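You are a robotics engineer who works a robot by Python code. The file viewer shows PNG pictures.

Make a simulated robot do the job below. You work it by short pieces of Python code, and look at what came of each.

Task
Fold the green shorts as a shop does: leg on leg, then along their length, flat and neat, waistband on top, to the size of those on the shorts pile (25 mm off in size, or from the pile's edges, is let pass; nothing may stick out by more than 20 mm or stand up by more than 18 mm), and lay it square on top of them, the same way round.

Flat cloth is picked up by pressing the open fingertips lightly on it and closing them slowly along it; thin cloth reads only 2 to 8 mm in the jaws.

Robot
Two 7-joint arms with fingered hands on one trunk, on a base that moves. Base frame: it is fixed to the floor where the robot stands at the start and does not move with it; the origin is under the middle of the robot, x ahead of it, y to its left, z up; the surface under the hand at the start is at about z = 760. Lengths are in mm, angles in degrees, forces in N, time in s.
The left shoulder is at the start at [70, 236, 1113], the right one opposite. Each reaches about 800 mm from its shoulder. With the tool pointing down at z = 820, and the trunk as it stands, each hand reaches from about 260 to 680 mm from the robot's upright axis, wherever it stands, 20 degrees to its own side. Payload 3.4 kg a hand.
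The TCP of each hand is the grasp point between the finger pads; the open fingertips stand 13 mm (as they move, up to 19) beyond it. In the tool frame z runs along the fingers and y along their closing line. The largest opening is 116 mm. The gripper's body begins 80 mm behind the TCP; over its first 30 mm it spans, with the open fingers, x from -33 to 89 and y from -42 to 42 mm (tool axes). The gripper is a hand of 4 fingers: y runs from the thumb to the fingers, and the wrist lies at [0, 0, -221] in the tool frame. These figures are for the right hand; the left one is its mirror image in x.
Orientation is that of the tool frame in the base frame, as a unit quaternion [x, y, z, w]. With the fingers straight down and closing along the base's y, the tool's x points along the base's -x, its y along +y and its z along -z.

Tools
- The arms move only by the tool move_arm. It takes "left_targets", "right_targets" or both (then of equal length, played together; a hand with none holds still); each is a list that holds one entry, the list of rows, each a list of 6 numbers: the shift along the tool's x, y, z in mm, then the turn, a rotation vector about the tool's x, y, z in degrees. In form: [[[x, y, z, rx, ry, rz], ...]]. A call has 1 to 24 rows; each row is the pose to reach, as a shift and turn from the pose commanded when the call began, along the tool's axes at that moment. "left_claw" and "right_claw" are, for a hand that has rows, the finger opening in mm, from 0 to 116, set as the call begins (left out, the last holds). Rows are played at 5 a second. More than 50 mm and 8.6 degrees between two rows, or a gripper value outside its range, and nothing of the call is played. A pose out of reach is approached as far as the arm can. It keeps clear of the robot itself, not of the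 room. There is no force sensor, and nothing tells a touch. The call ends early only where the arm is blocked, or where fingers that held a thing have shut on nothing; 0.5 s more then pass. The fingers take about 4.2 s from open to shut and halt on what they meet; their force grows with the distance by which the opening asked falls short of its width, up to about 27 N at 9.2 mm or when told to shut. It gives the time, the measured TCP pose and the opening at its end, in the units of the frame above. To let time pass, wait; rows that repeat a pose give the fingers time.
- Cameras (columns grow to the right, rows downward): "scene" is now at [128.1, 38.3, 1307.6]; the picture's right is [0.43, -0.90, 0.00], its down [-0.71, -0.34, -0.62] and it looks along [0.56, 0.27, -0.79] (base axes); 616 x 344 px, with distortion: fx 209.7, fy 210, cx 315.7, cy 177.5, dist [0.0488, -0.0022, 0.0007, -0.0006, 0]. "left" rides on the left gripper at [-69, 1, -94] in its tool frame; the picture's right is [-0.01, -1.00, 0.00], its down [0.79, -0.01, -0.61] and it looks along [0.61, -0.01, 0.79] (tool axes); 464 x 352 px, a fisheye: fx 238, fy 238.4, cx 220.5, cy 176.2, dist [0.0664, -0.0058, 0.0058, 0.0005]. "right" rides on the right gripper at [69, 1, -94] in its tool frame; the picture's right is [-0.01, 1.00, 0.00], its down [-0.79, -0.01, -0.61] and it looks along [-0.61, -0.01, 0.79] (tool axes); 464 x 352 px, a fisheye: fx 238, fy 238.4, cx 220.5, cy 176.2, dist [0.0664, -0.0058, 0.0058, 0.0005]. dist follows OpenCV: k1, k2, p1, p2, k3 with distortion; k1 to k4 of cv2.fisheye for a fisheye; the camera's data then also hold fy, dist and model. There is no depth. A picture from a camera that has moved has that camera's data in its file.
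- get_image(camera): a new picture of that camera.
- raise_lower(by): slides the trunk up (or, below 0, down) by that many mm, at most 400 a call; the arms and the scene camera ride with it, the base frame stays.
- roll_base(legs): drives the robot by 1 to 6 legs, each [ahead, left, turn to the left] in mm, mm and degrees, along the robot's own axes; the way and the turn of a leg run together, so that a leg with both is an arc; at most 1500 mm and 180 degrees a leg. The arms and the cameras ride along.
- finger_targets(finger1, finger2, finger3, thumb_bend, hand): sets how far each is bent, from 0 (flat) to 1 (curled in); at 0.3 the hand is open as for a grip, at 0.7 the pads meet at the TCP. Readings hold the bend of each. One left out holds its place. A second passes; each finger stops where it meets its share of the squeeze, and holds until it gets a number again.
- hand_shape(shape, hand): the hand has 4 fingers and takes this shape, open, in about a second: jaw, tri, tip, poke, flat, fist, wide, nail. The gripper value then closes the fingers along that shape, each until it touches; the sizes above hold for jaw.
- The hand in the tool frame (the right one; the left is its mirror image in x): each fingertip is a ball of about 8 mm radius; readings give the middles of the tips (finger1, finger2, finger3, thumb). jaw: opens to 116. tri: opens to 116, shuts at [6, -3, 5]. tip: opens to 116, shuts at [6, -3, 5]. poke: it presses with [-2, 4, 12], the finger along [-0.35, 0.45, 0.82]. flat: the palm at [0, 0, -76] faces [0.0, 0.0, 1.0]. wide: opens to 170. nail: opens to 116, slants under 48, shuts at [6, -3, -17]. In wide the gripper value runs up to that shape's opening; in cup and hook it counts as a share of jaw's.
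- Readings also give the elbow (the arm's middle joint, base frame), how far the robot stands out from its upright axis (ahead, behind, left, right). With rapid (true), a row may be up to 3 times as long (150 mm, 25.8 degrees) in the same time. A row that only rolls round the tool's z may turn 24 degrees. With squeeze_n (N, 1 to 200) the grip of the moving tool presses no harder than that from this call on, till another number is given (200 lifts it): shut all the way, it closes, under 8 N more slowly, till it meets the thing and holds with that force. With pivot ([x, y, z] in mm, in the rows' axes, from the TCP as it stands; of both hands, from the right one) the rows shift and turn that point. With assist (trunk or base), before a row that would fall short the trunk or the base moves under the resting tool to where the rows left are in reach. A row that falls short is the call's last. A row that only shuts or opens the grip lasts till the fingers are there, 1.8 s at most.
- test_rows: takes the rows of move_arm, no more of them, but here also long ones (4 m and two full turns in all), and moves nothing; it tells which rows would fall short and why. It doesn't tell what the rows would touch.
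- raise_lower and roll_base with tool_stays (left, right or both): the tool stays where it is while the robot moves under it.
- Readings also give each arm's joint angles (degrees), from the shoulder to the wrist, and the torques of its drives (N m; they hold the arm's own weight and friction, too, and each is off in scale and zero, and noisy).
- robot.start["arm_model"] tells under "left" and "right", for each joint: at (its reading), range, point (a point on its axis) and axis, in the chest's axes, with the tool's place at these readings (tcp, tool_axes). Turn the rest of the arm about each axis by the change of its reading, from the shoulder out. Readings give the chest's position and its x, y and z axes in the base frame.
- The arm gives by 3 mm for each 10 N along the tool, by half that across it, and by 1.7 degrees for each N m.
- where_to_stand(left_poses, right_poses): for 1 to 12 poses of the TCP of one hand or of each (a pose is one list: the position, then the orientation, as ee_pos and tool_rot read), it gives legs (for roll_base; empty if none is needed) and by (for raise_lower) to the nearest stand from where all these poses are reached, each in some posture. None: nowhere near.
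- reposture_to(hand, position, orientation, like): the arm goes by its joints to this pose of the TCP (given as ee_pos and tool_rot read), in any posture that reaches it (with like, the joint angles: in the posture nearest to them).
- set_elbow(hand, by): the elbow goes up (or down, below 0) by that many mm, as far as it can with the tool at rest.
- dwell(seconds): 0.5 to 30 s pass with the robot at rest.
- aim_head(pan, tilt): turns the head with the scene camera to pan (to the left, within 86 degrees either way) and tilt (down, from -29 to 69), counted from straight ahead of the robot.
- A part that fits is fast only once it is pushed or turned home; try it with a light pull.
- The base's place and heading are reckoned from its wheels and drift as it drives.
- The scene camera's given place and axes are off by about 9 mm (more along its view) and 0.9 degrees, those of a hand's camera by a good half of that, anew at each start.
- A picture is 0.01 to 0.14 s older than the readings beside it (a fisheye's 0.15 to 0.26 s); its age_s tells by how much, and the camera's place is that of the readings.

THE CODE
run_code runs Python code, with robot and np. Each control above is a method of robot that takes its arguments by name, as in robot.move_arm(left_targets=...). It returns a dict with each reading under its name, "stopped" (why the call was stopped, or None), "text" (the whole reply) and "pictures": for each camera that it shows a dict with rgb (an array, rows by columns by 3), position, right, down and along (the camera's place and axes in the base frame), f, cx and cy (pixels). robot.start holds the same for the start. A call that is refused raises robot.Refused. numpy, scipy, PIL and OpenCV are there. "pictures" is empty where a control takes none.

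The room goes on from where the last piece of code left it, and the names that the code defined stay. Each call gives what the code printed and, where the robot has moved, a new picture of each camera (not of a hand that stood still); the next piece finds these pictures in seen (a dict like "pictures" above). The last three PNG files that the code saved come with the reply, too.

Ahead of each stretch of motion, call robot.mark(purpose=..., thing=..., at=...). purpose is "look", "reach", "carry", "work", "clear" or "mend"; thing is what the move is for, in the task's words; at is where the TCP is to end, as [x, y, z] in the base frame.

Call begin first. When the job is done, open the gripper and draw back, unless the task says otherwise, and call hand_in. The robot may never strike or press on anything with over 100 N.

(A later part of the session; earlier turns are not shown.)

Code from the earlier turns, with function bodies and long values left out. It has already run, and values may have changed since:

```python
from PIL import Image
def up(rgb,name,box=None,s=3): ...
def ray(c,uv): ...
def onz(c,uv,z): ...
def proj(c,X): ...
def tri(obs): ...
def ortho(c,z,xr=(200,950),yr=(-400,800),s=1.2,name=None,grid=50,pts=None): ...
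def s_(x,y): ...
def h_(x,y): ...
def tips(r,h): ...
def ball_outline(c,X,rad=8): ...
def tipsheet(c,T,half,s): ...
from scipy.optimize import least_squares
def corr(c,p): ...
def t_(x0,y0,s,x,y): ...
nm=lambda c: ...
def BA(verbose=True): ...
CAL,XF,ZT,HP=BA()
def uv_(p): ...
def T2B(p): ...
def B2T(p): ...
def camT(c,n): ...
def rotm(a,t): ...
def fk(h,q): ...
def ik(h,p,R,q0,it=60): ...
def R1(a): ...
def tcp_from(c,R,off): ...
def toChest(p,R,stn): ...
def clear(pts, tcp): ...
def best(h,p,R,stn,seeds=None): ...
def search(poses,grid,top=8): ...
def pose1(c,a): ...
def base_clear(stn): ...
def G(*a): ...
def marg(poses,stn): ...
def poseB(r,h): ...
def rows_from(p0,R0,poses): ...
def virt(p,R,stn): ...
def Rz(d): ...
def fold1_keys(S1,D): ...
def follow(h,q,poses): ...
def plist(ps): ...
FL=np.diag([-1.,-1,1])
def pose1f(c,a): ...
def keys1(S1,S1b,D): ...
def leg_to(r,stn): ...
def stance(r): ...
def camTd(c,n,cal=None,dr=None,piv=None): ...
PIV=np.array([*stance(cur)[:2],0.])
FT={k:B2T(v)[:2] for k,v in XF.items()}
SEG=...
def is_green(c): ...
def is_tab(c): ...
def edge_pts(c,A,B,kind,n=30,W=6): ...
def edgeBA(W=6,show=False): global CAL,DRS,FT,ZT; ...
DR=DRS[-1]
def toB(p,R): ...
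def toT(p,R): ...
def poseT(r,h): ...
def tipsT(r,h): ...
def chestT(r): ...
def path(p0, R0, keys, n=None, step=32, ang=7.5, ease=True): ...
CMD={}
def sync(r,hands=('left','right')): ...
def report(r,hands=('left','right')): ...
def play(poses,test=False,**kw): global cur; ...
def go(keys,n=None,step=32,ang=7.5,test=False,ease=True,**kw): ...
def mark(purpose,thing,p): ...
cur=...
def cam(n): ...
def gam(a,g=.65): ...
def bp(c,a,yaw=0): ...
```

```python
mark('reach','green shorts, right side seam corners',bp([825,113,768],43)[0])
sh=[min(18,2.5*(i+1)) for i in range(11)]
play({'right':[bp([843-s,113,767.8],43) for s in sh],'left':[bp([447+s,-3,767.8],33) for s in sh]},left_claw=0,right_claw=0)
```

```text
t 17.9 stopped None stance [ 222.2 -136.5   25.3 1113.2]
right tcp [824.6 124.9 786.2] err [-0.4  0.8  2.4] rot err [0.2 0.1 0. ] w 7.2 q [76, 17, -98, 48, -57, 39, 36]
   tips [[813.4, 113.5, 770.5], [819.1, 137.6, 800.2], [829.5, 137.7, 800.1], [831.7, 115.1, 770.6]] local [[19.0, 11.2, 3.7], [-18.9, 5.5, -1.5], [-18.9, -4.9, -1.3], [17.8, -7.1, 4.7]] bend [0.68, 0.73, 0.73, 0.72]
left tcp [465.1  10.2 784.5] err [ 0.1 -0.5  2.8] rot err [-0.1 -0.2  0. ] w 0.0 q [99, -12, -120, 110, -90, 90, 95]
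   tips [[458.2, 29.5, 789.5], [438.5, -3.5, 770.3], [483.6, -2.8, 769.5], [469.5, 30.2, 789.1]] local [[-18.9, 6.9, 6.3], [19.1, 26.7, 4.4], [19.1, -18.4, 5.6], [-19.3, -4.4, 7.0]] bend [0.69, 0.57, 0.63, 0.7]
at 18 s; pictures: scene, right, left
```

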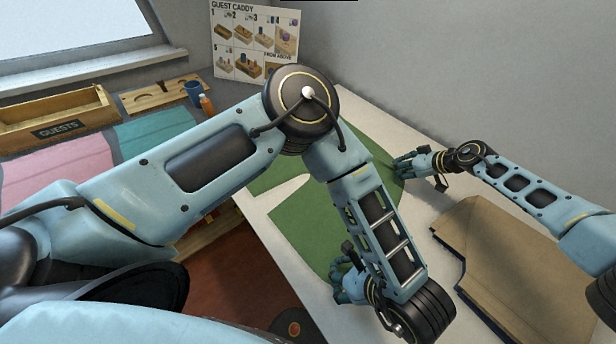

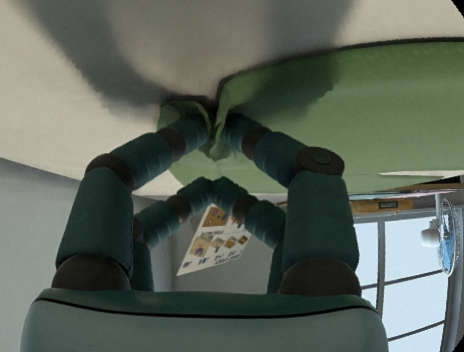

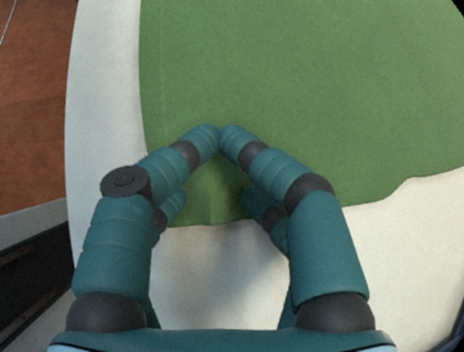

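```python
play({'left':[bp([465,-3,z],33) for z in (768.6,769.3,769.8,769.8,769.8,769.8)]},left_claw=0)
print(cur['left_joint torques'])
c=robot.get_image(camera='left');im=c['pictures']['left']['rgb']
Image.fromarray(gam(Image.fromarray(im).crop((100,100,380,260)).resize((1400,800),Image.BICUBIC))).save('b.png')
Image.fromarray(gam(Image.fromarray(seen['right']['rgb']).crop((90,50,370,210)).rotate(180).resize((1400,800),Image.BICUBIC))).save('a.png')
```

```text
t 20.5 stopped None stance [ 222.2 -136.5   25.2 1113.1]
left tcp [465.6  10.7 784.7] err [0.6 0.  1. ] rot err [ 0.1 -0.2  0.1] w 0.0 q [99, -12, -120, 110, -90, 90, 95]
   tips [[458.7, 29.9, 789.7], [453.5, -4.3, 772.6], [472.7, -3.9, 772.3], [467.4, 29.2, 790.8]] local [[-18.9, 6.9, 6.3], [19.1, 12.2, 1.9], [19.0, -7.0, 2.4], [-18.8, -1.8, 5.0]] bend [0.7, 0.68, 0.71, 0.7]
[9.32, -0.1, 4.74, 1.39, 0.27, -0.04, -0.1]
at 21 s; pictures: scene, b.png, a.png
```

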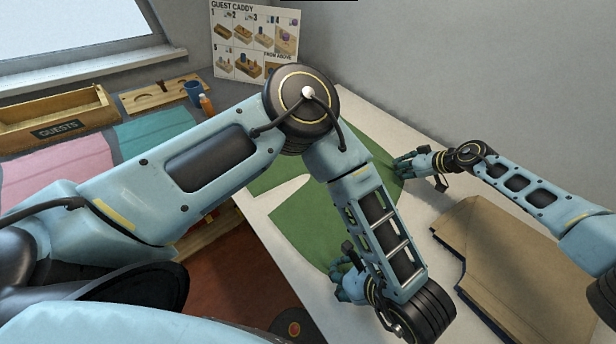

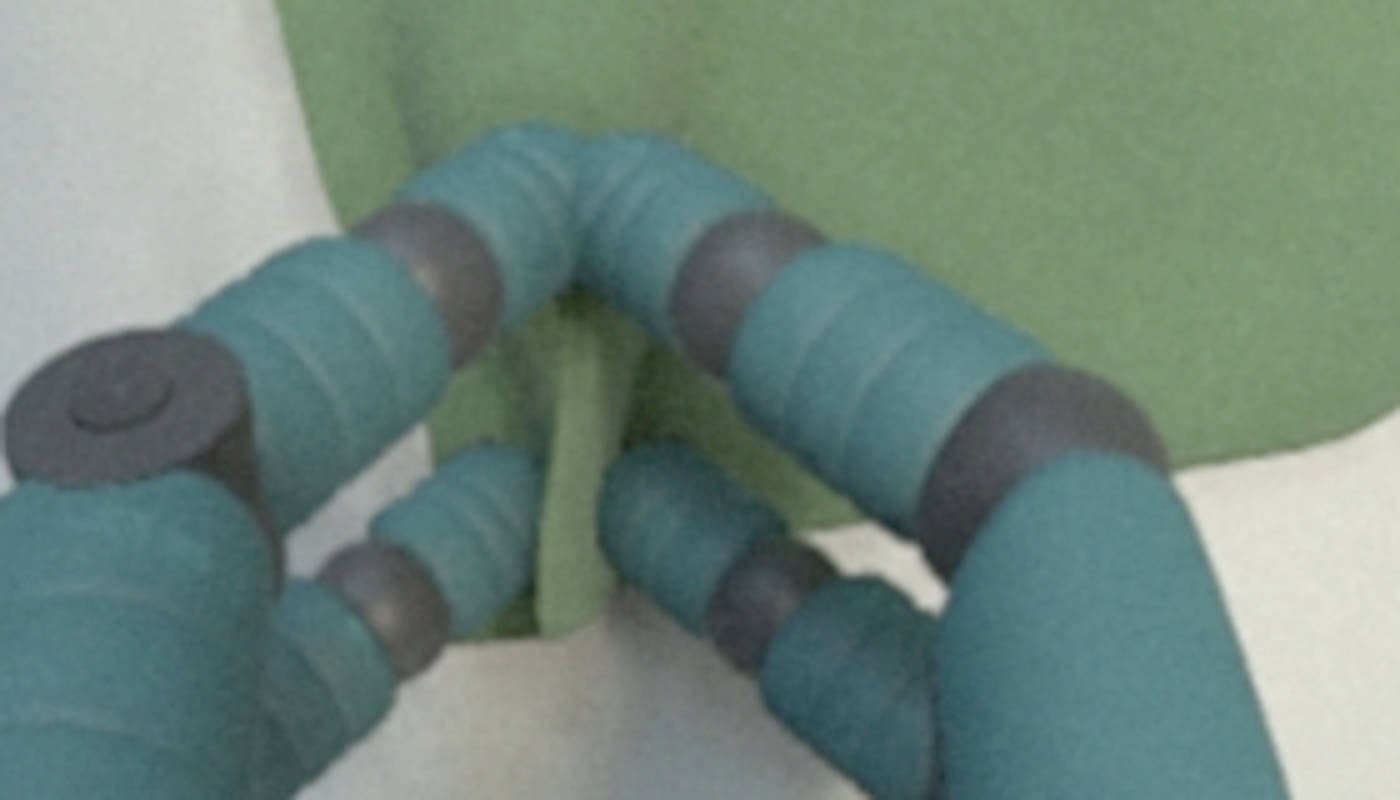

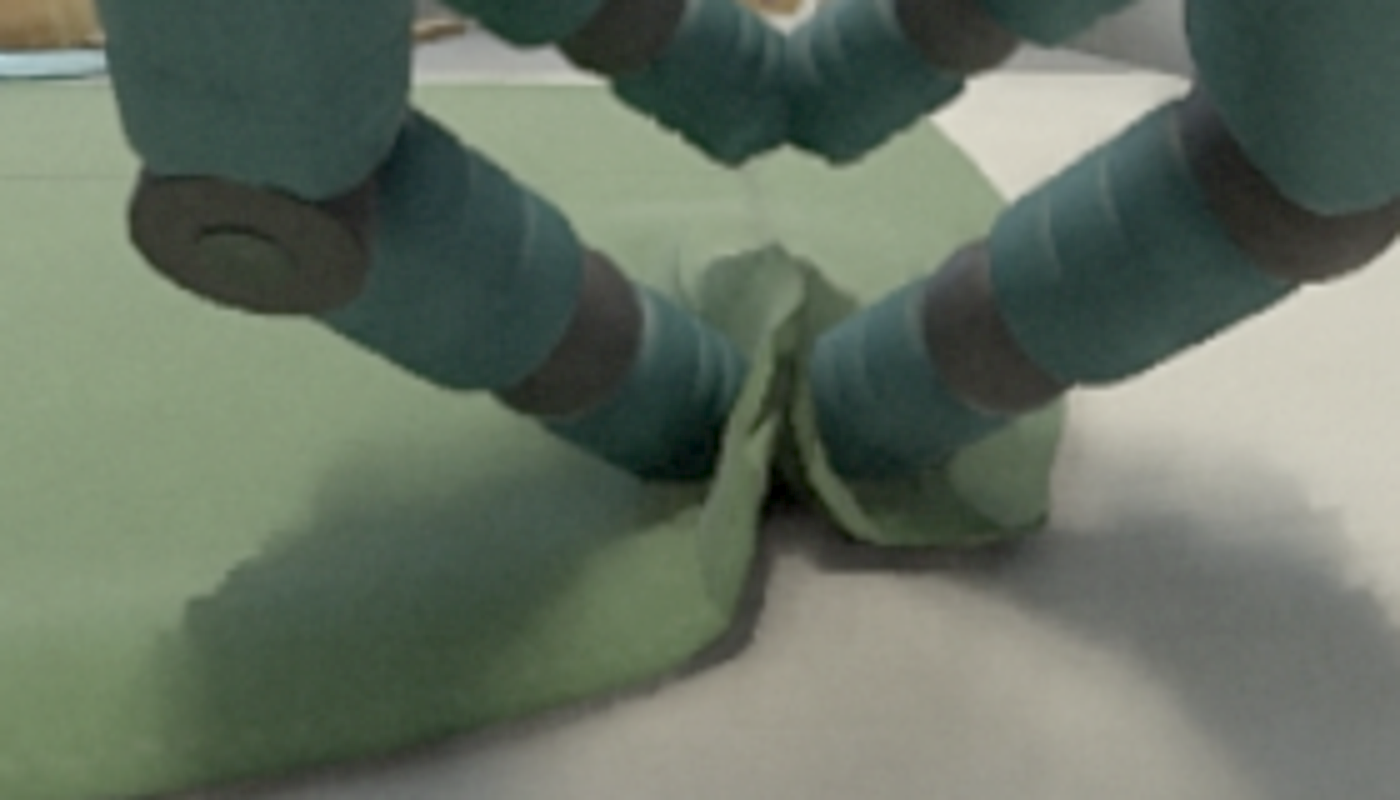

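```python
def ease(n):
    v=np.minimum(1,np.minimum((np.arange(n)+1)/3.,(n-np.arange(n))/3.));return np.cumsum(v)/v.sum()
VC=297
Rp=[];Lp=[]
for t in ease(15):
    f=np.radians(2.5+(44-2.5)*t);r=184.2-5*t;Rp.append(bp([825,VC-r*np.cos(f),762+r*np.sin(f)],43-6*t))
    f=np.radians(1.6+(63-1.6)*t);r=300-14*t;Lp.append(bp([465+10*t,VC-r*np.cos(f),762+r*np.sin(f)],33-41*t))
mark('work','green shorts, right leg over onto the left',Rp[-1][0])
play({'right':Rp,'left':Lp})
```

```text
t 24.0 stopped None stance [ 222.2 -136.5   25.2 1113.1]
right tcp [824.2 182.6 900.6] err [-0.8  1.9 -0.7] rot err [-0.1  0.2  0.2] w 7.2 q [89, 2, -99, 33, -58, 55, 47]
   tips [[813.0, 169.6, 886.3], [818.7, 196.8, 913.2], [829.1, 197.0, 913.0], [831.3, 171.3, 886.1]] local [[19.0, 11.2, 3.7], [-18.9, 5.5, -1.5], [-18.9, -4.9, -1.3], [17.8, -7.1, 4.7]] bend [0.68, 0.73, 0.73, 0.72]
left tcp [ 474.1  188.1 1018.4] err [-0.9  1.6  0.1] rot err [ 0.1 -0.1  0.3] w 0.0 q [113, 62, -91, 123, -64, 96, 39]
   tips [[467.2, 206.0, 1009.5], [462.0, 168.9, 1019.1], [481.2, 169.0, 1018.6], [475.9, 206.1, 1010.9]] local [[-18.9, 6.9, 6.3], [19.1, 12.2, 1.9], [19.0, -7.0, 2.4], [-18.8, -1.8, 5.0]] bend [0.7, 0.68, 0.71, 0.7]
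at 24 s; pictures: scene, right, left
```

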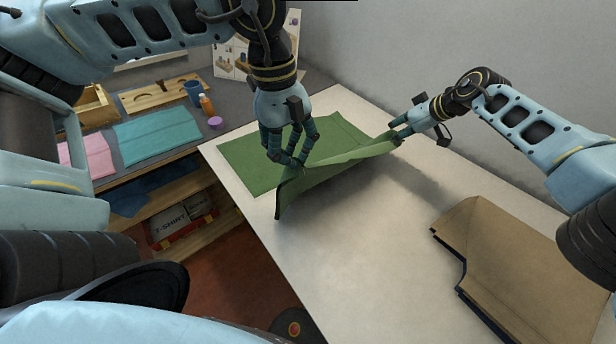

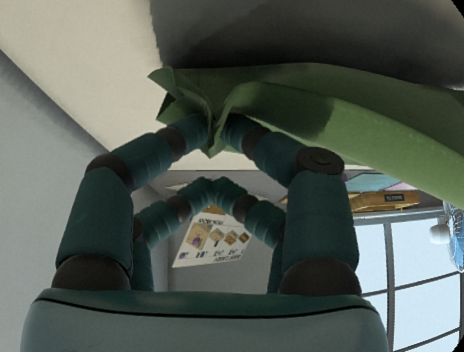

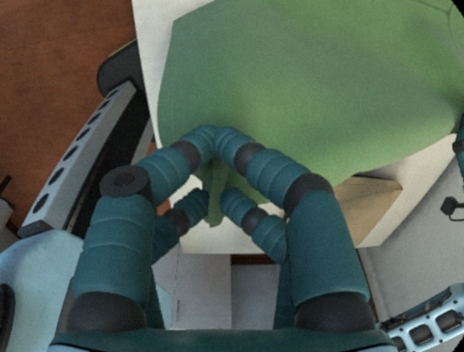

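```python
Image.fromarray(gam(Image.fromarray(seen['scene']['rgb']).crop((200,80,440,240)).resize((1440,960),Image.BICUBIC),.8)).save('a.png')
ortho(cam('scene'),761,(330,1000),(0,700),1.3,'b.png')
def virt2(p,R,stn):
    pc,Rc=toChest(p,R,stn);cp,cR=chestT(cur);return cR@pc+cp,cR@Rc
def follow2(h,poses_stn):
    q=np.array(cur[h+'_joint angles']);follow(h,q,[virt(*p,s) for p,s in poses_stn])
    print(robot.test_rows(**{h+'_targets':[rows_from(*CMD[h],[virt2(*p,s) for p,s in poses_stn])]})['text'].split('\n')[0])
for Sb in [(255,50,50,1113),(255,55,55,1113)]:
    Sm=tuple((np.array(stance(cur))+Sb)/2);S2=(Sb[0],Sb[1]+260)+Sb[2:];print(Sb,base_clear(S2))
    follow2('right',[(CMD['right'],Sm),(CMD['right'],Sb),(bp([825,445,865],10),S2),(bp([825,474,800],-32),S2)])
    follow2('left',[(CMD['left'],Sm),(CMD['left'],Sb),(bp([470,545,920],-28),S2),(bp([465,592,815],-42),S2)])
```

```text
(255, 50, 50, 1113) 65.18402037804299
   [ 88  52 -93  88 -78  50  68] 0.0 310 1104
   [ 77  95 -84 115 -76  49  63] 0.0 336 1114
   [ 78  72 -80 102 -92  80  80] 0.0 326 1095
   [  81   27 -102   52  -95  104   75] 0.0 264 1069
every row is in reach
   [115  33 -91 117 -60  86  46] 0.0 193 1215
   [118   7 -87 110 -57  80  52] 0.0 111 1244
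   [ 94  32 -95 109 -62  74  22] 0.0 198 1130
   [ 74  34 -95  90 -60  74  -3] 0.0 253 1047
every row is in reach
(255, 55, 55, 1113) 63.32501354281675
   [ 87  58 -92  91 -79  50  69] 0.0 316 1102
   [ 75 106 -84 118 -72  47  59] 0.0 342 1128
   [ 71  83 -74 108 -91  79  80] 0.0 334 1100
   [ 79  40 -96  63 -98 106  79] 0.0 287 1065
every row is in reach
   [115  30 -91 115 -60  86  45] 0.0 192 1219
   [118   2 -87 106 -56  80  48] 0.0 99 1246
   [ 95  24 -96 104 -60  75  20] 0.0 192 1133
   [ 75  26 -96  85 -59  76  -4] 0.0 250 1046
every row is in reach
at 25 s; pictures: scene, a.png, b.png
```

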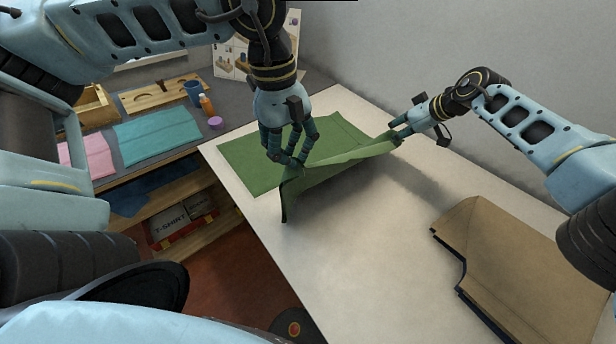

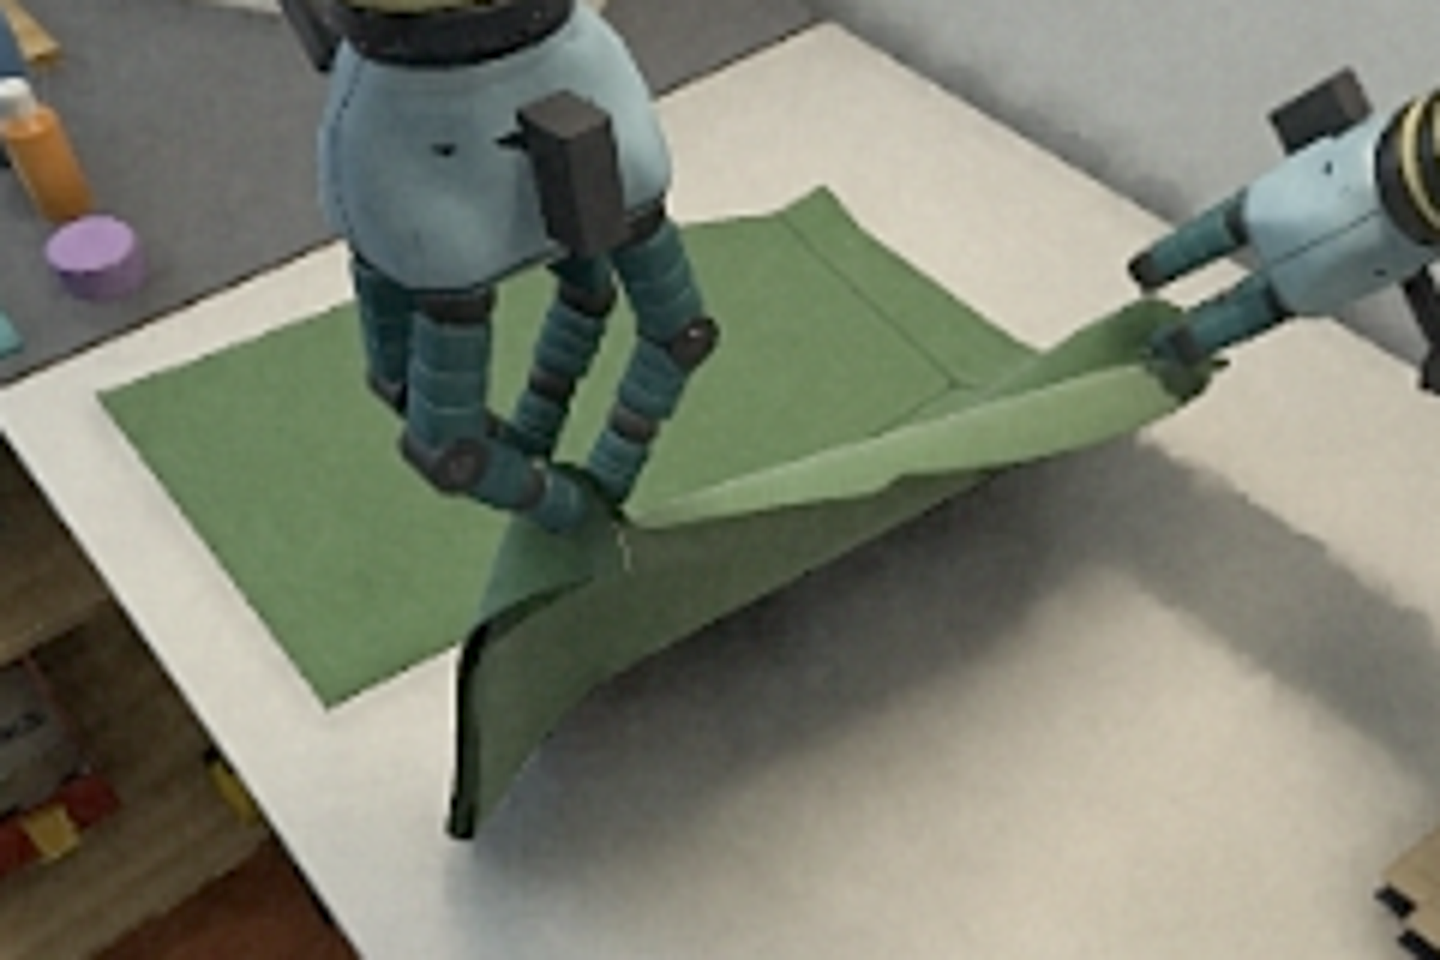

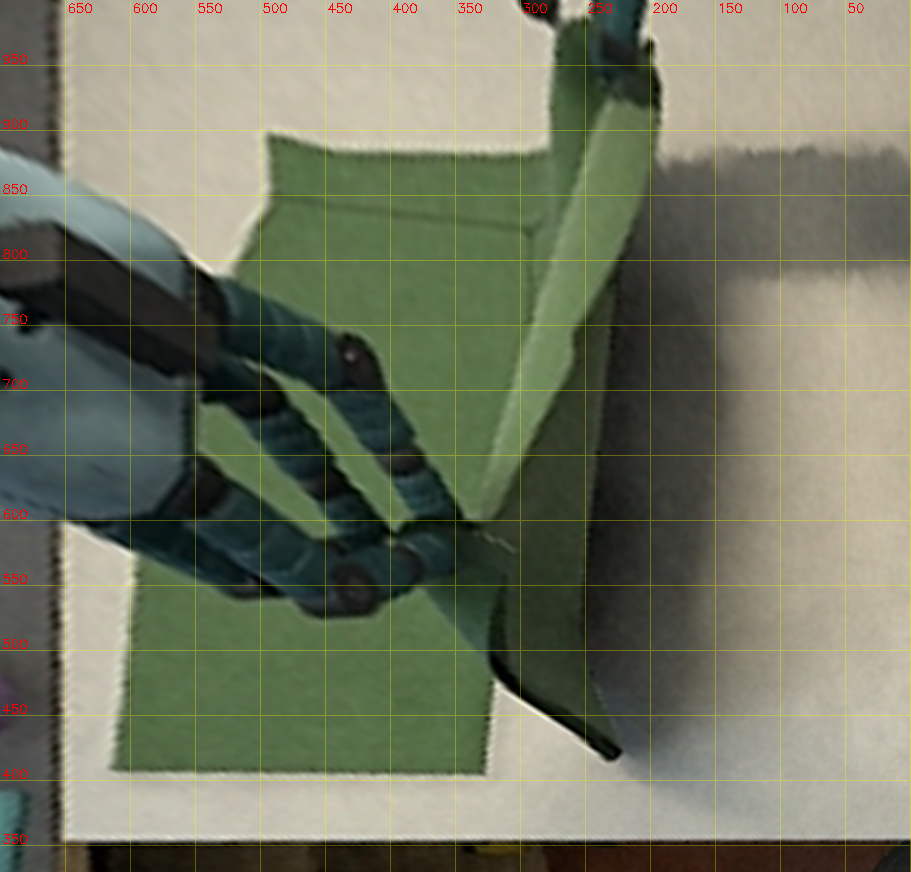

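```python
mark('work','green shorts, right leg over onto the left',CMD['right'][0]+[0,250,0])
cur=robot.roll_base(legs=[leg_to(cur,(255,55,50))],tool_stays='both');report(cur)
if not cur['stopped']:
    hd=stance(cur)[2];d=Rz(-hd)@[0,250,0]
    err=max(np.linalg.norm(poseT(cur,h)[0]-CMD[h][0]) for h in CMD);print(err)
    if err<12:
        cur=robot.roll_base(legs=[[float(d[0]),float(d[1]),0.]]);report(cur)
```

```text
t 29.1 stopped None stance [ 258.4   55.8   49.5 1112.7]
left tcp [ 475.   185.  1018.9] err [ 0.  -1.6  0.6] rot err [ 0.3 -0.3  0.3] w 0.0 q [117, 7, -85, 112, -58, 81, 56]
   tips [[468.1, 202.8, 1010.1], [462.9, 165.8, 1019.5], [482.1, 165.9, 1019.1], [476.8, 203.0, 1011.4]] local [[-18.9, 6.9, 6.3], [19.1, 12.2, 1.9], [19.0, -7.0, 2.4], [-18.8, -1.8, 5.0]] bend [0.7, 0.68, 0.72, 0.7]
right tcp [824.5 178.2 900.7] err [-0.5 -2.6 -0.6] rot err [ 0.3  0.1 -0.4] w 7.2 q [106, 98, -111, 117, -79, 52, 63]
   tips [[813.2, 165.4, 886.3], [819.2, 192.3, 913.4], [829.6, 192.4, 913.2], [831.5, 166.8, 886.2]] local [[19.0, 11.2, 3.7], [-18.9, 5.5, -1.5], [-18.9, -4.9, -1.3], [17.8, -7.1, 4.7]] bend [0.68, 0.73, 0.73, 0.72]
2.66144618238733
t 31.8 stopped None stance [ 255.8  306.7   49.5 1112.7]
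left tcp [ 473.3  433.7 1018.6] err [ -1.7 247.2   0.3] rot err [ 0.3 -0.3  0.3] w 0.0 q [117, 7, -85, 112, -58, 81, 56]
   tips [[466.4, 451.6, 1009.8], [461.2, 414.5, 1019.2], [480.4, 414.6, 1018.8], [475.1, 451.7, 1011.1]] local [[-18.9, 6.9, 6.3], [19.1, 12.2, 1.9], [19.0, -7.0, 2.4], [-18.8, -1.8, 5.0]] bend [0.7, 0.68, 0.72, 0.7]
right tcp [822.6 427.2 900.9] err [ -2.4 246.4  -0.4] rot err [ 0.3  0.1 -0.4] w 7.2 q [106, 98, -111, 117, -79, 52, 63]
   tips [[811.3, 414.4, 886.5], [817.3, 441.3, 913.6], [827.7, 441.4, 913.4], [829.6, 415.8, 886.4]] local [[19.0, 11.2, 3.7], [-18.9, 5.5, -1.5], [-18.9, -4.9, -1.3], [17.8, -7.1, 4.7]] bend [0.68, 0.73, 0.73, 0.72]
at 32 s; pictures: scene, right, left
```

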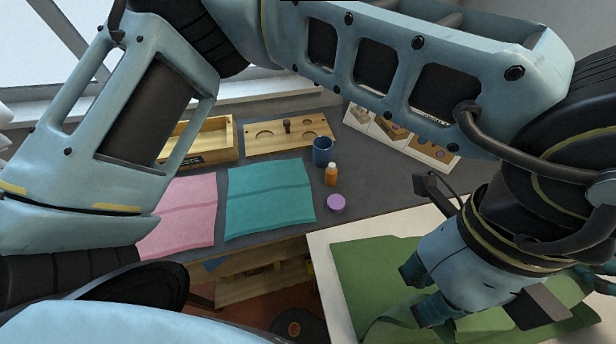

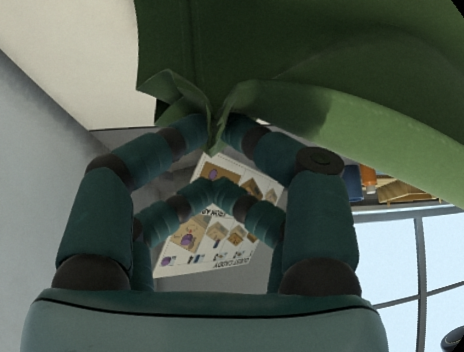

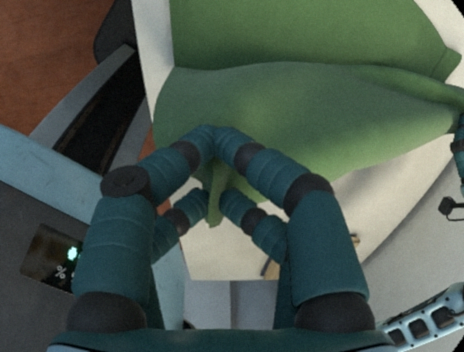

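```python
mark('look','green shorts',poseT(cur,'right')[0])
cur=robot.aim_head(pan=-32,tilt=60);sync(cur);report(cur)
```

```text
t 33.7 stopped None stance [ 255.8  306.7   49.5 1112.7]
left tcp [ 473.2  434.5 1018.5] err [0. 0. 0.] rot err [0. 0. 0.] w 0.0 q [117, 7, -85, 112, -58, 81, 56]
   tips [[466.3, 452.3, 1009.6], [461.1, 415.2, 1019.1], [480.3, 415.3, 1018.7], [475.0, 452.4, 1011.0]] local [[-18.9, 6.9, 6.3], [19.1, 12.2, 1.9], [19.0, -7.0, 2.4], [-18.8, -1.8, 5.0]] bend [0.7, 0.68, 0.72, 0.7]
right tcp [822.5 427.7 900.9] err [0. 0. 0.] rot err [0. 0. 0.] w 7.2 q [106, 98, -111, 117, -79, 52, 63]
   tips [[813.0, 414.6, 886.8], [817.2, 441.9, 913.5], [827.6, 441.9, 913.4], [829.6, 416.3, 886.4]] local [[19.0, 9.4, 3.3], [-18.9, 5.5, -1.5], [-18.9, -4.9, -1.3], [17.8, -7.1, 4.7]] bend [0.68, 0.73, 0.73, 0.72]
at 34 s; pictures: scene
```

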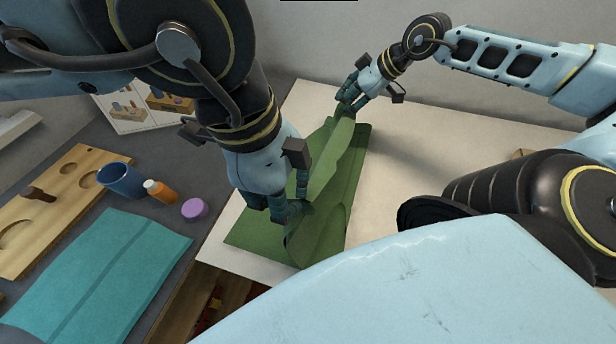

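```python
def reloc(pics,W=(9,5),verbose=True):
    global DR,PIV
    newp=np.array([*stance(cur)[:2],0.]);DR=np.r_[(Rz(DR[2])@(newp-PIV)+PIV+[DR[0],DR[1],0]-newp)[:2],DR[2]];PIV=newp
    d0=DR.copy()
    for w in W:
        obs=[]
        for n,c in pics:
            cc=camTd(c,n)
            for a,b,kd in SEG[:4]:
                p=edge_pts(cc,np.r_[FT[a],ZT],np.r_[FT[b],ZT],'t',40,w)
                if len(p)>=3: obs.append((n,c,a,b,p))
        def res(x):
            r=[]
            for n,c,a,b,p in obs:
                cc=camTd(c,n,dr=x);nn=np.cross(np.r_[FT[a],ZT]-cc['position'],np.r_[FT[b],ZT]-cc['position']);nn/=np.linalg.norm(nn)
                r+=list(ray(cc,p)@nn*cc['f']/.4/np.sqrt(max(1,len(p)/4)))
            return np.r_[r,(x-d0)/[8,8,1]]
        o=least_squares(res,DR,loss='cauchy');DR=o.x
    if verbose: print('drift',DR.round(2),[(n,a,b,len(p)) for n,c,a,b,p in obs],'med',np.median(np.abs(o.fun)).round(2))
cb={h:toB(*CMD[h]) for h in CMD}
pics=[('scene',seen['scene'])]+[(n,robot.get_image(camera=n)['pictures'][n]) for n in('left','right')]
reloc(pics);sync(cur);report(cur)
Image.fromarray(gam(Image.fromarray(seen['scene']['rgb']).crop((190,70,430,290)).resize((1200,1100),Image.BICUBIC),.8)).save('a.png')
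Image.fromarray(np.hstack([ortho(camTd(c,n),761,(330,950),(200,700),1.5) for n,c in pics[:2]])).save('b.png')
Image.fromarray(gam(Image.fromarray(pics[2][1]['rgb']).rotate(180).resize((1160,880),Image.BICUBIC))).save('c.png')
```

```text
drift [ 2.05  2.32 -0.1 ] [('scene', 'tab_nr', 'tab_nl', 5), ('scene', 'tab_nl', 'tab_fl', 19), ('scene', 'tab_fl', 'tab_fr', 30), ('left', 'tab_nr', 'tab_nl', 18), ('left', 'tab_fl', 'tab_fr', 25), ('left', 'tab_fr', 'tab_nr', 16), ('right', 'tab_nl', 'tab_fl', 6), ('right', 'tab_fl', 'tab_fr', 5)] med 0.34
t 33.7 stopped None stance [ 255.8  306.7   49.5 1112.7]
left tcp [ 474.   437.6 1018.5] err [0. 0. 0.] rot err [0. 0. 0.] w 0.0 q [117, 7, -85, 112, -58, 81, 56]
   tips [[467.0, 455.4, 1009.6], [461.9, 418.3, 1019.1], [481.1, 418.4, 1018.7], [475.7, 455.5, 1011.0]] local [[-18.9, 6.9, 6.3], [19.1, 12.2, 1.9], [19.0, -7.0, 2.4], [-18.8, -1.8, 5.0]] bend [0.7, 0.68, 0.72, 0.7]
right tcp [823.3 431.  900.9] err [0. 0. 0.] rot err [0. 0. 0.] w 7.2 q [106, 98, -111, 117, -79, 52, 63]
   tips [[813.8, 417.9, 886.8], [817.9, 445.2, 913.5], [828.3, 445.3, 913.4], [830.3, 419.6, 886.4]] local [[19.0, 9.4, 3.3], [-18.9, 5.5, -1.5], [-18.9, -4.9, -1.3], [17.8, -7.1, 4.7]] bend [0.68, 0.73, 0.73, 0.72]
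at 34 s; pictures: a.png, b.png, c.png
```

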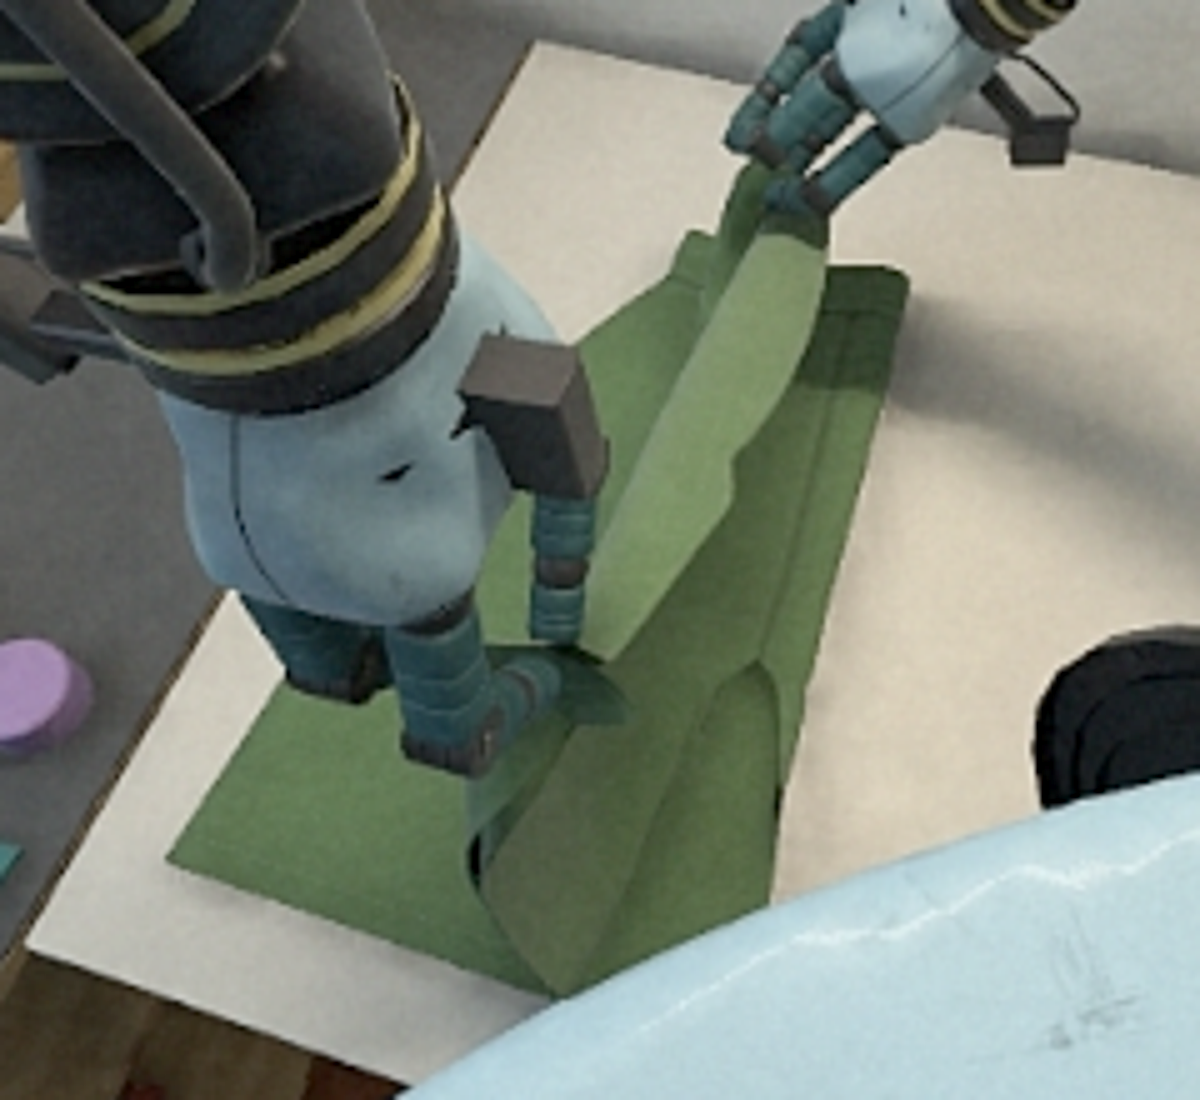

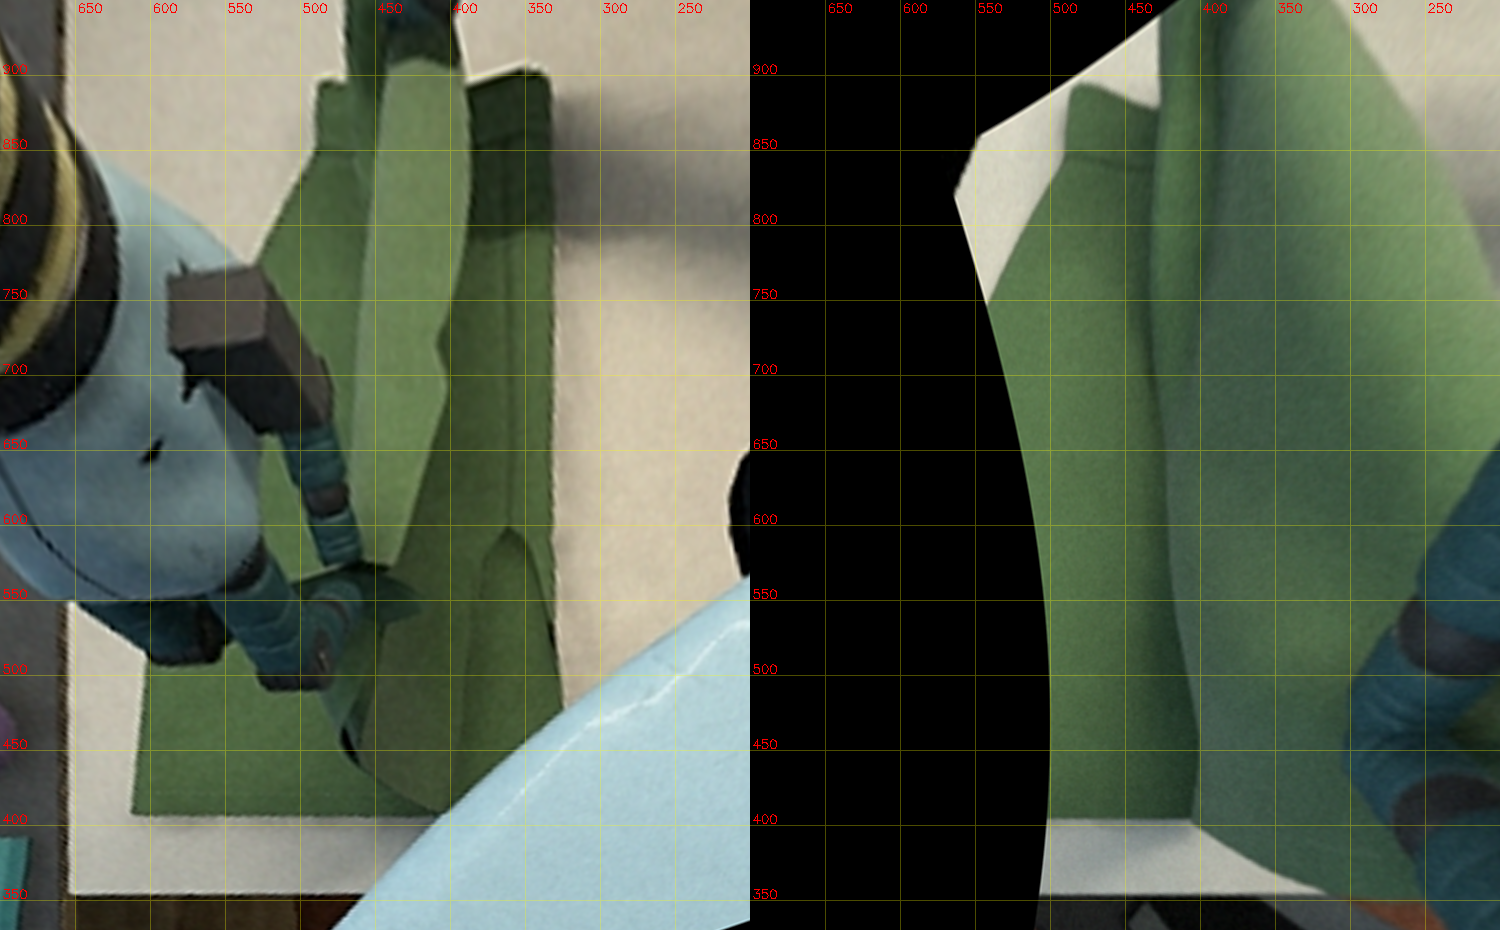

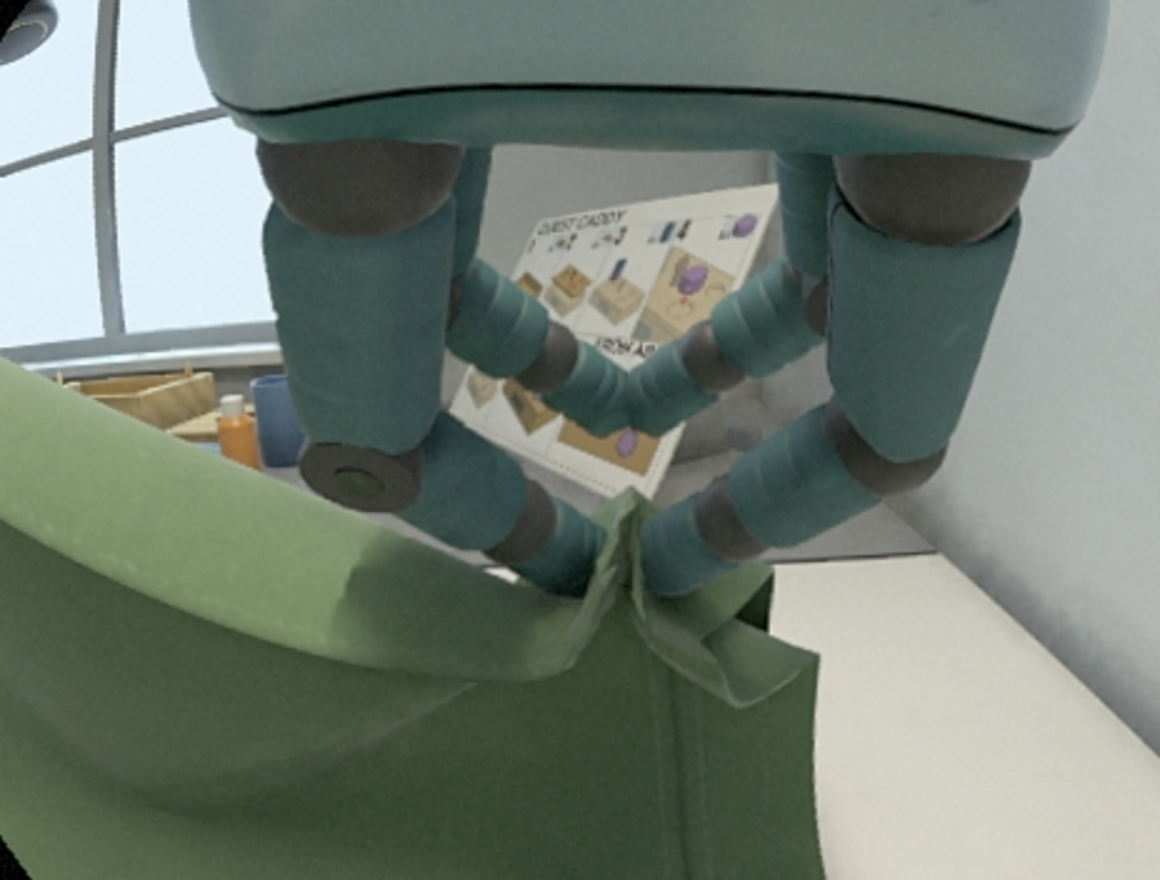

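```python
KR=[bp([825,355,950],8),bp([825,285,915],-3),bp([825,345,852],-12),bp([825,420,805],-22),bp([825,450,797],-28)]
KL=[bp([482,358,1065],-30),bp([486,296,1024],-36),bp([478,400,922],-38),bp([468,505,832],-42),bp([462,555,812],-42)]
for Sc in [(235,230,50,1113),(235,225,56,1113),(245,215,54,1113),(225,240,54,1113)]:
    print(Sc)
    follow2('right',[(CMD['right'],Sc)]+[(k,Sc) for k in KR])
    follow2('left',[(CMD['left'],Sc)]+[(k,Sc) for k in KL])
    print(robot.test_rows(**{h+'_targets':[rows_from(*CMD[h],[virt2(*p,Sc) for p in [CMD[h]]+K])] for h,K in(('left',KL),('right',KR))})['text'].split('\n')[0])
```

```text
(235, 230, 50, 1113)
   [  95   80 -101  104  -78   48   69] 0.0 337 1113
   [101  71 -92  97 -84  90  76] 0.0 333 1133
   [ 97  77 -94 101 -89  96  75] 0.0 336 1122
   [ 91  57 -99  86 -91  94  78] 0.0 320 1111
   [  85   29 -103   50  -90   96   72] 0.0 268 1083
   [  78    1 -105    4  -93   99   53] 7.2 210 1050
right hand would fall short: row 6 (row 6: the arm is stretched; short by 5.0 mm and 1.0 degrees; the last pose is in reach with the trunk moved by -50.0 mm; with assist the robot looks for a place from which the rows are in reach)
   [115  15 -90 106 -60  84  41] 0.0 178 1228
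   [108  15 -83 101 -47  78  38] 0.0 136 1202
   [103   9 -86 105 -50  66  42] 0.0 91 1177
   [ 89  23 -93 105 -58  69  24] 0.0 165 1106
   [ 76  30 -93  87 -59  76  -1] 0.0 255 1050
   [ 74  30 -92  78 -59  81  -9] 0.0 262 1042
every row is in reach
right hand would fall short: row 6 (row 6: the arm is stretched; short by 4.0 mm and 1.0 degrees; the last pose is in reach with the trunk moved by -50.0 mm; with assist the robot looks for a place from which the rows are in reach)
(235, 225, 56, 1113)
   [  98   91 -104  108  -79   49   69] 0.0 345 1109
   [ 99  81 -89 102 -85  92  77] 0.0 342 1124
   [ 94  87 -89 106 -89  97  75] 0.0 344 1116
   [ 87  68 -94  92 -93  95  80] 0.0 333 1104
   [  84   41 -101   61  -92   96   76] 0.0 291 1084
   [  81   24 -103   35  -92  100   67] 0.0 256 1067
every row is in reach
   [114   8 -89 100 -59  85  36] 0.0 175 1227
   [108   8 -83  95 -46  80  33] 0.0 129 1204
   [103   3 -86 100 -48  69  37] 0.0 79 1179
   [ 89  15 -94  97 -55  71  19] 0.0 161 1110
   [ 77  20 -95  78 -57  79  -5] 0.0 243 1052
   [ 75  19 -94  67 -58  84 -14] 0.0 240 1043
every row is in reach
every row is in reach
(245, 215, 54, 1113)
   [  98   86 -104  108  -81   48   72] 0.0 338 1112
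   [101  76 -91 101 -84  91  79] 0.0 335 1129
   [ 96  82 -92 106 -89  97  78] 0.0 337 1119
   [ 89  63 -97  90 -92  94  81] 0.0 326 1108
   [  85   35 -102   57  -90   96   76] 0.0 280 1084
   [  80   13 -104   22  -91  100   63] 0.0 235 1060
every row is in reach
   [114  13 -90 104 -60  85  37] 0.0 180 1226
   [108  13 -83  99 -46  80  34] 0.0 135 1202
   [103   8 -86 104 -48  68  38] 0.0 87 1178
   [ 89  21 -94 101 -56  71  19] 0.0 166 1108
   [ 77  25 -94  82 -58  79  -4] 0.0 254 1052
   [ 75  24 -94  71 -58  84 -14] 0.0 251 1044
every row is in reach
every row is in reach
(225, 240, 54, 1113)
   [  98   89 -104  106  -77   49   65] 0.0 347 1110
   [100  79 -90  99 -85  92  74] 0.0 343 1126
   [ 95  85 -90 104 -90  97  72] 0.0 346 1116
   [ 88  67 -95  90 -94  95  77] 0.0 333 1105
   [  84   40 -101   59  -92   96   74] 0.0 288 1084
   [  81   21 -103   32  -92  100   64] 0.0 252 1065
every row is in reach
   [115   7 -89  99 -59  84  39] 0.0 171 1229
   [108   7 -83  95 -47  79  36] 0.0 127 1204
   [103   2 -86  99 -49  67  39] 0.0 80 1179
   [ 89  15 -94  98 -56  69  22] 0.0 157 1109
   [ 76  21 -94  81 -58  77  -2] 0.0 245 1050
   [ 74  21 -94  71 -58  82 -11] 0.0 243 1041
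every row is in reach
every row is in reach
at 34 s; pictures: scene
```

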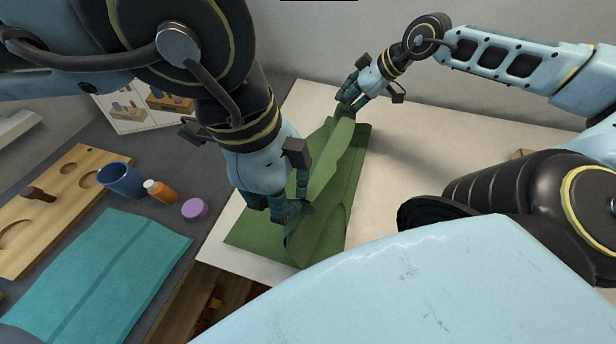

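```python
mark('mend','green shorts, fold rolled past the centre seam',KR[1][0])
cur=robot.roll_base(legs=[leg_to(cur,(245,222,54))],tool_stays='both');report(cur);sync(cur)
if not cur['stopped']:
    go({'right':KR[:2],'left':KL[:2]},n=13)
```

```text
t 36.2 stopped None stance [ 243.6  220.3   54.2 1112.7]
left tcp [ 473.2  437.3 1018.1] err [-0.8 -0.3 -0.4] rot err [-0.2  0.1 -0. ] w 0.0 q [113, 12, -87, 105, -61, 86, 40]
   tips [[466.3, 455.1, 1009.2], [461.1, 418.1, 1018.8], [480.3, 418.2, 1018.4], [475.0, 455.2, 1010.5]] local [[-18.9, 6.9, 6.3], [19.1, 12.2, 1.9], [19.0, -7.0, 2.4], [-18.8, -1.8, 5.0]] bend [0.7, 0.68, 0.72, 0.7]
right tcp [822.  431.  900.8] err [-1.3 -0.  -0.1] rot err [0.  0.2 0.1] w 7.2 q [104, 89, -110, 110, -81, 48, 72]
   tips [[812.4, 417.9, 886.7], [816.6, 445.2, 913.4], [827.0, 445.2, 913.3], [828.9, 419.6, 886.3]] local [[19.0, 9.4, 3.3], [-18.9, 5.5, -1.5], [-18.9, -4.9, -1.3], [17.8, -7.1, 4.7]] bend [0.68, 0.73, 0.73, 0.72]
t 40.4 stopped None stance [ 243.6  220.4   54.2 1112.7]
right tcp [823.8 305.3 918.2] err [-1.2  1.1  0. ] rot err [ 0.  -0.2  0. ] w 7.2 q [109, 85, -105, 108, -88, 96, 77]
   tips [[812.4, 286.7, 915.1], [818.3, 324.3, 918.7], [828.7, 324.3, 918.5], [830.9, 287.3, 914.4]] local [[18.4, 11.4, 4.0], [-18.9, 5.5, -1.5], [-18.9, -4.9, -1.3], [17.8, -7.1, 4.7]] bend [0.68, 0.73, 0.73, 0.73]
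left tcp [ 486.3  313.7 1015.9] err [ 0.3 -0.1 -0.3] rot err [ 0.1 -0.   0.1] w 0.0 q [100, 6, -83, 105, -53, 70, 42]
   tips [[479.4, 325.3, 999.7], [474.1, 297.1, 1025.5], [491.8, 297.0, 1025.3], [488.1, 326.0, 1000.8]] local [[-18.9, 6.9, 6.3], [19.1, 12.2, 1.9], [19.0, -5.5, 2.2], [-18.8, -1.8, 5.0]] bend [0.7, 0.68, 0.72, 0.7]
at 40 s; pictures: scene, right, left
```

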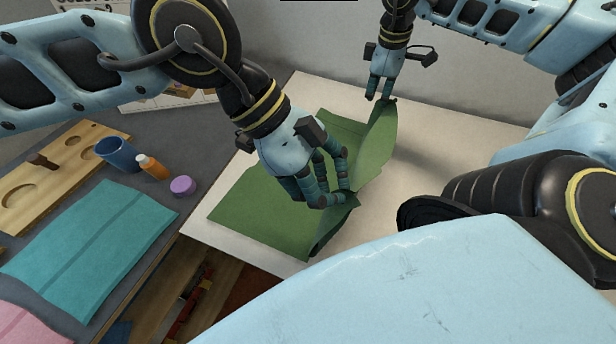

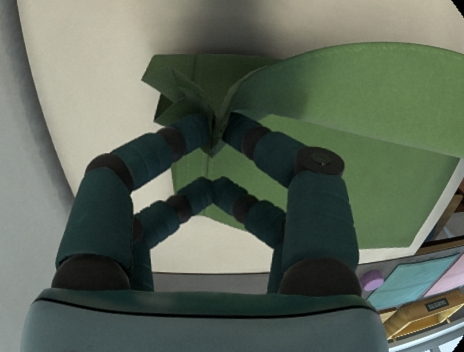

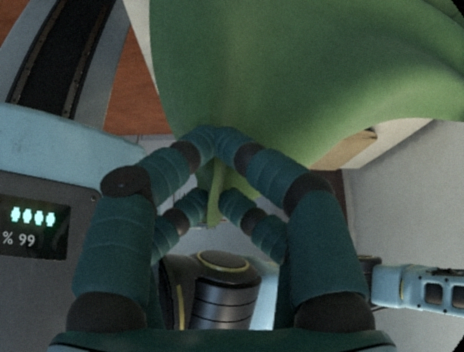

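```python
def allpics(): return [(n,robot.get_image(camera=n)['pictures'][n]) for n in('scene','left','right')]
def redrift():
    global CMD
    cb={h:toB(*CMD[h]) for h in CMD};pics=allpics();reloc(pics);CMD={h:toT(*cb[h]) for h in cb};return dict(pics)
pc=redrift()
Image.fromarray(gam(Image.fromarray(pc['scene']['rgb']).crop((190,70,430,290)).resize((1200,1100),Image.BICUBIC),.8)).save('a.png')
Image.fromarray(np.hstack([gam(ortho(camTd(pc[n],n),761,(330,950),(180,680),1.5),.8) for n in('scene','right')])).save('b.png')
print([camTd(pc[n],n)['position'].round() for n in pc])
```

```text
drift [ 1.73  1.71 -0.17] [('scene', 'tab_nr', 'tab_nl', 9), ('scene', 'tab_nl', 'tab_fl', 20), ('scene', 'tab_fl', 'tab_fr', 29), ('left', 'tab_nr', 'tab_nl', 8), ('left', 'tab_fl', 'tab_fr', 15), ('left', 'tab_fr', 'tab_nr', 4), ('right', 'tab_nr', 'tab_nl', 4), ('right', 'tab_nl', 'tab_fl', 23), ('right', 'tab_fl', 'tab_fr', 12)] med 0.28
[array([ 350.,  284., 1294.]), array([ 486.,  430., 1047.]), array([ 817.,  237., 1023.])]
at 40 s; pictures: a.png, b.png
```

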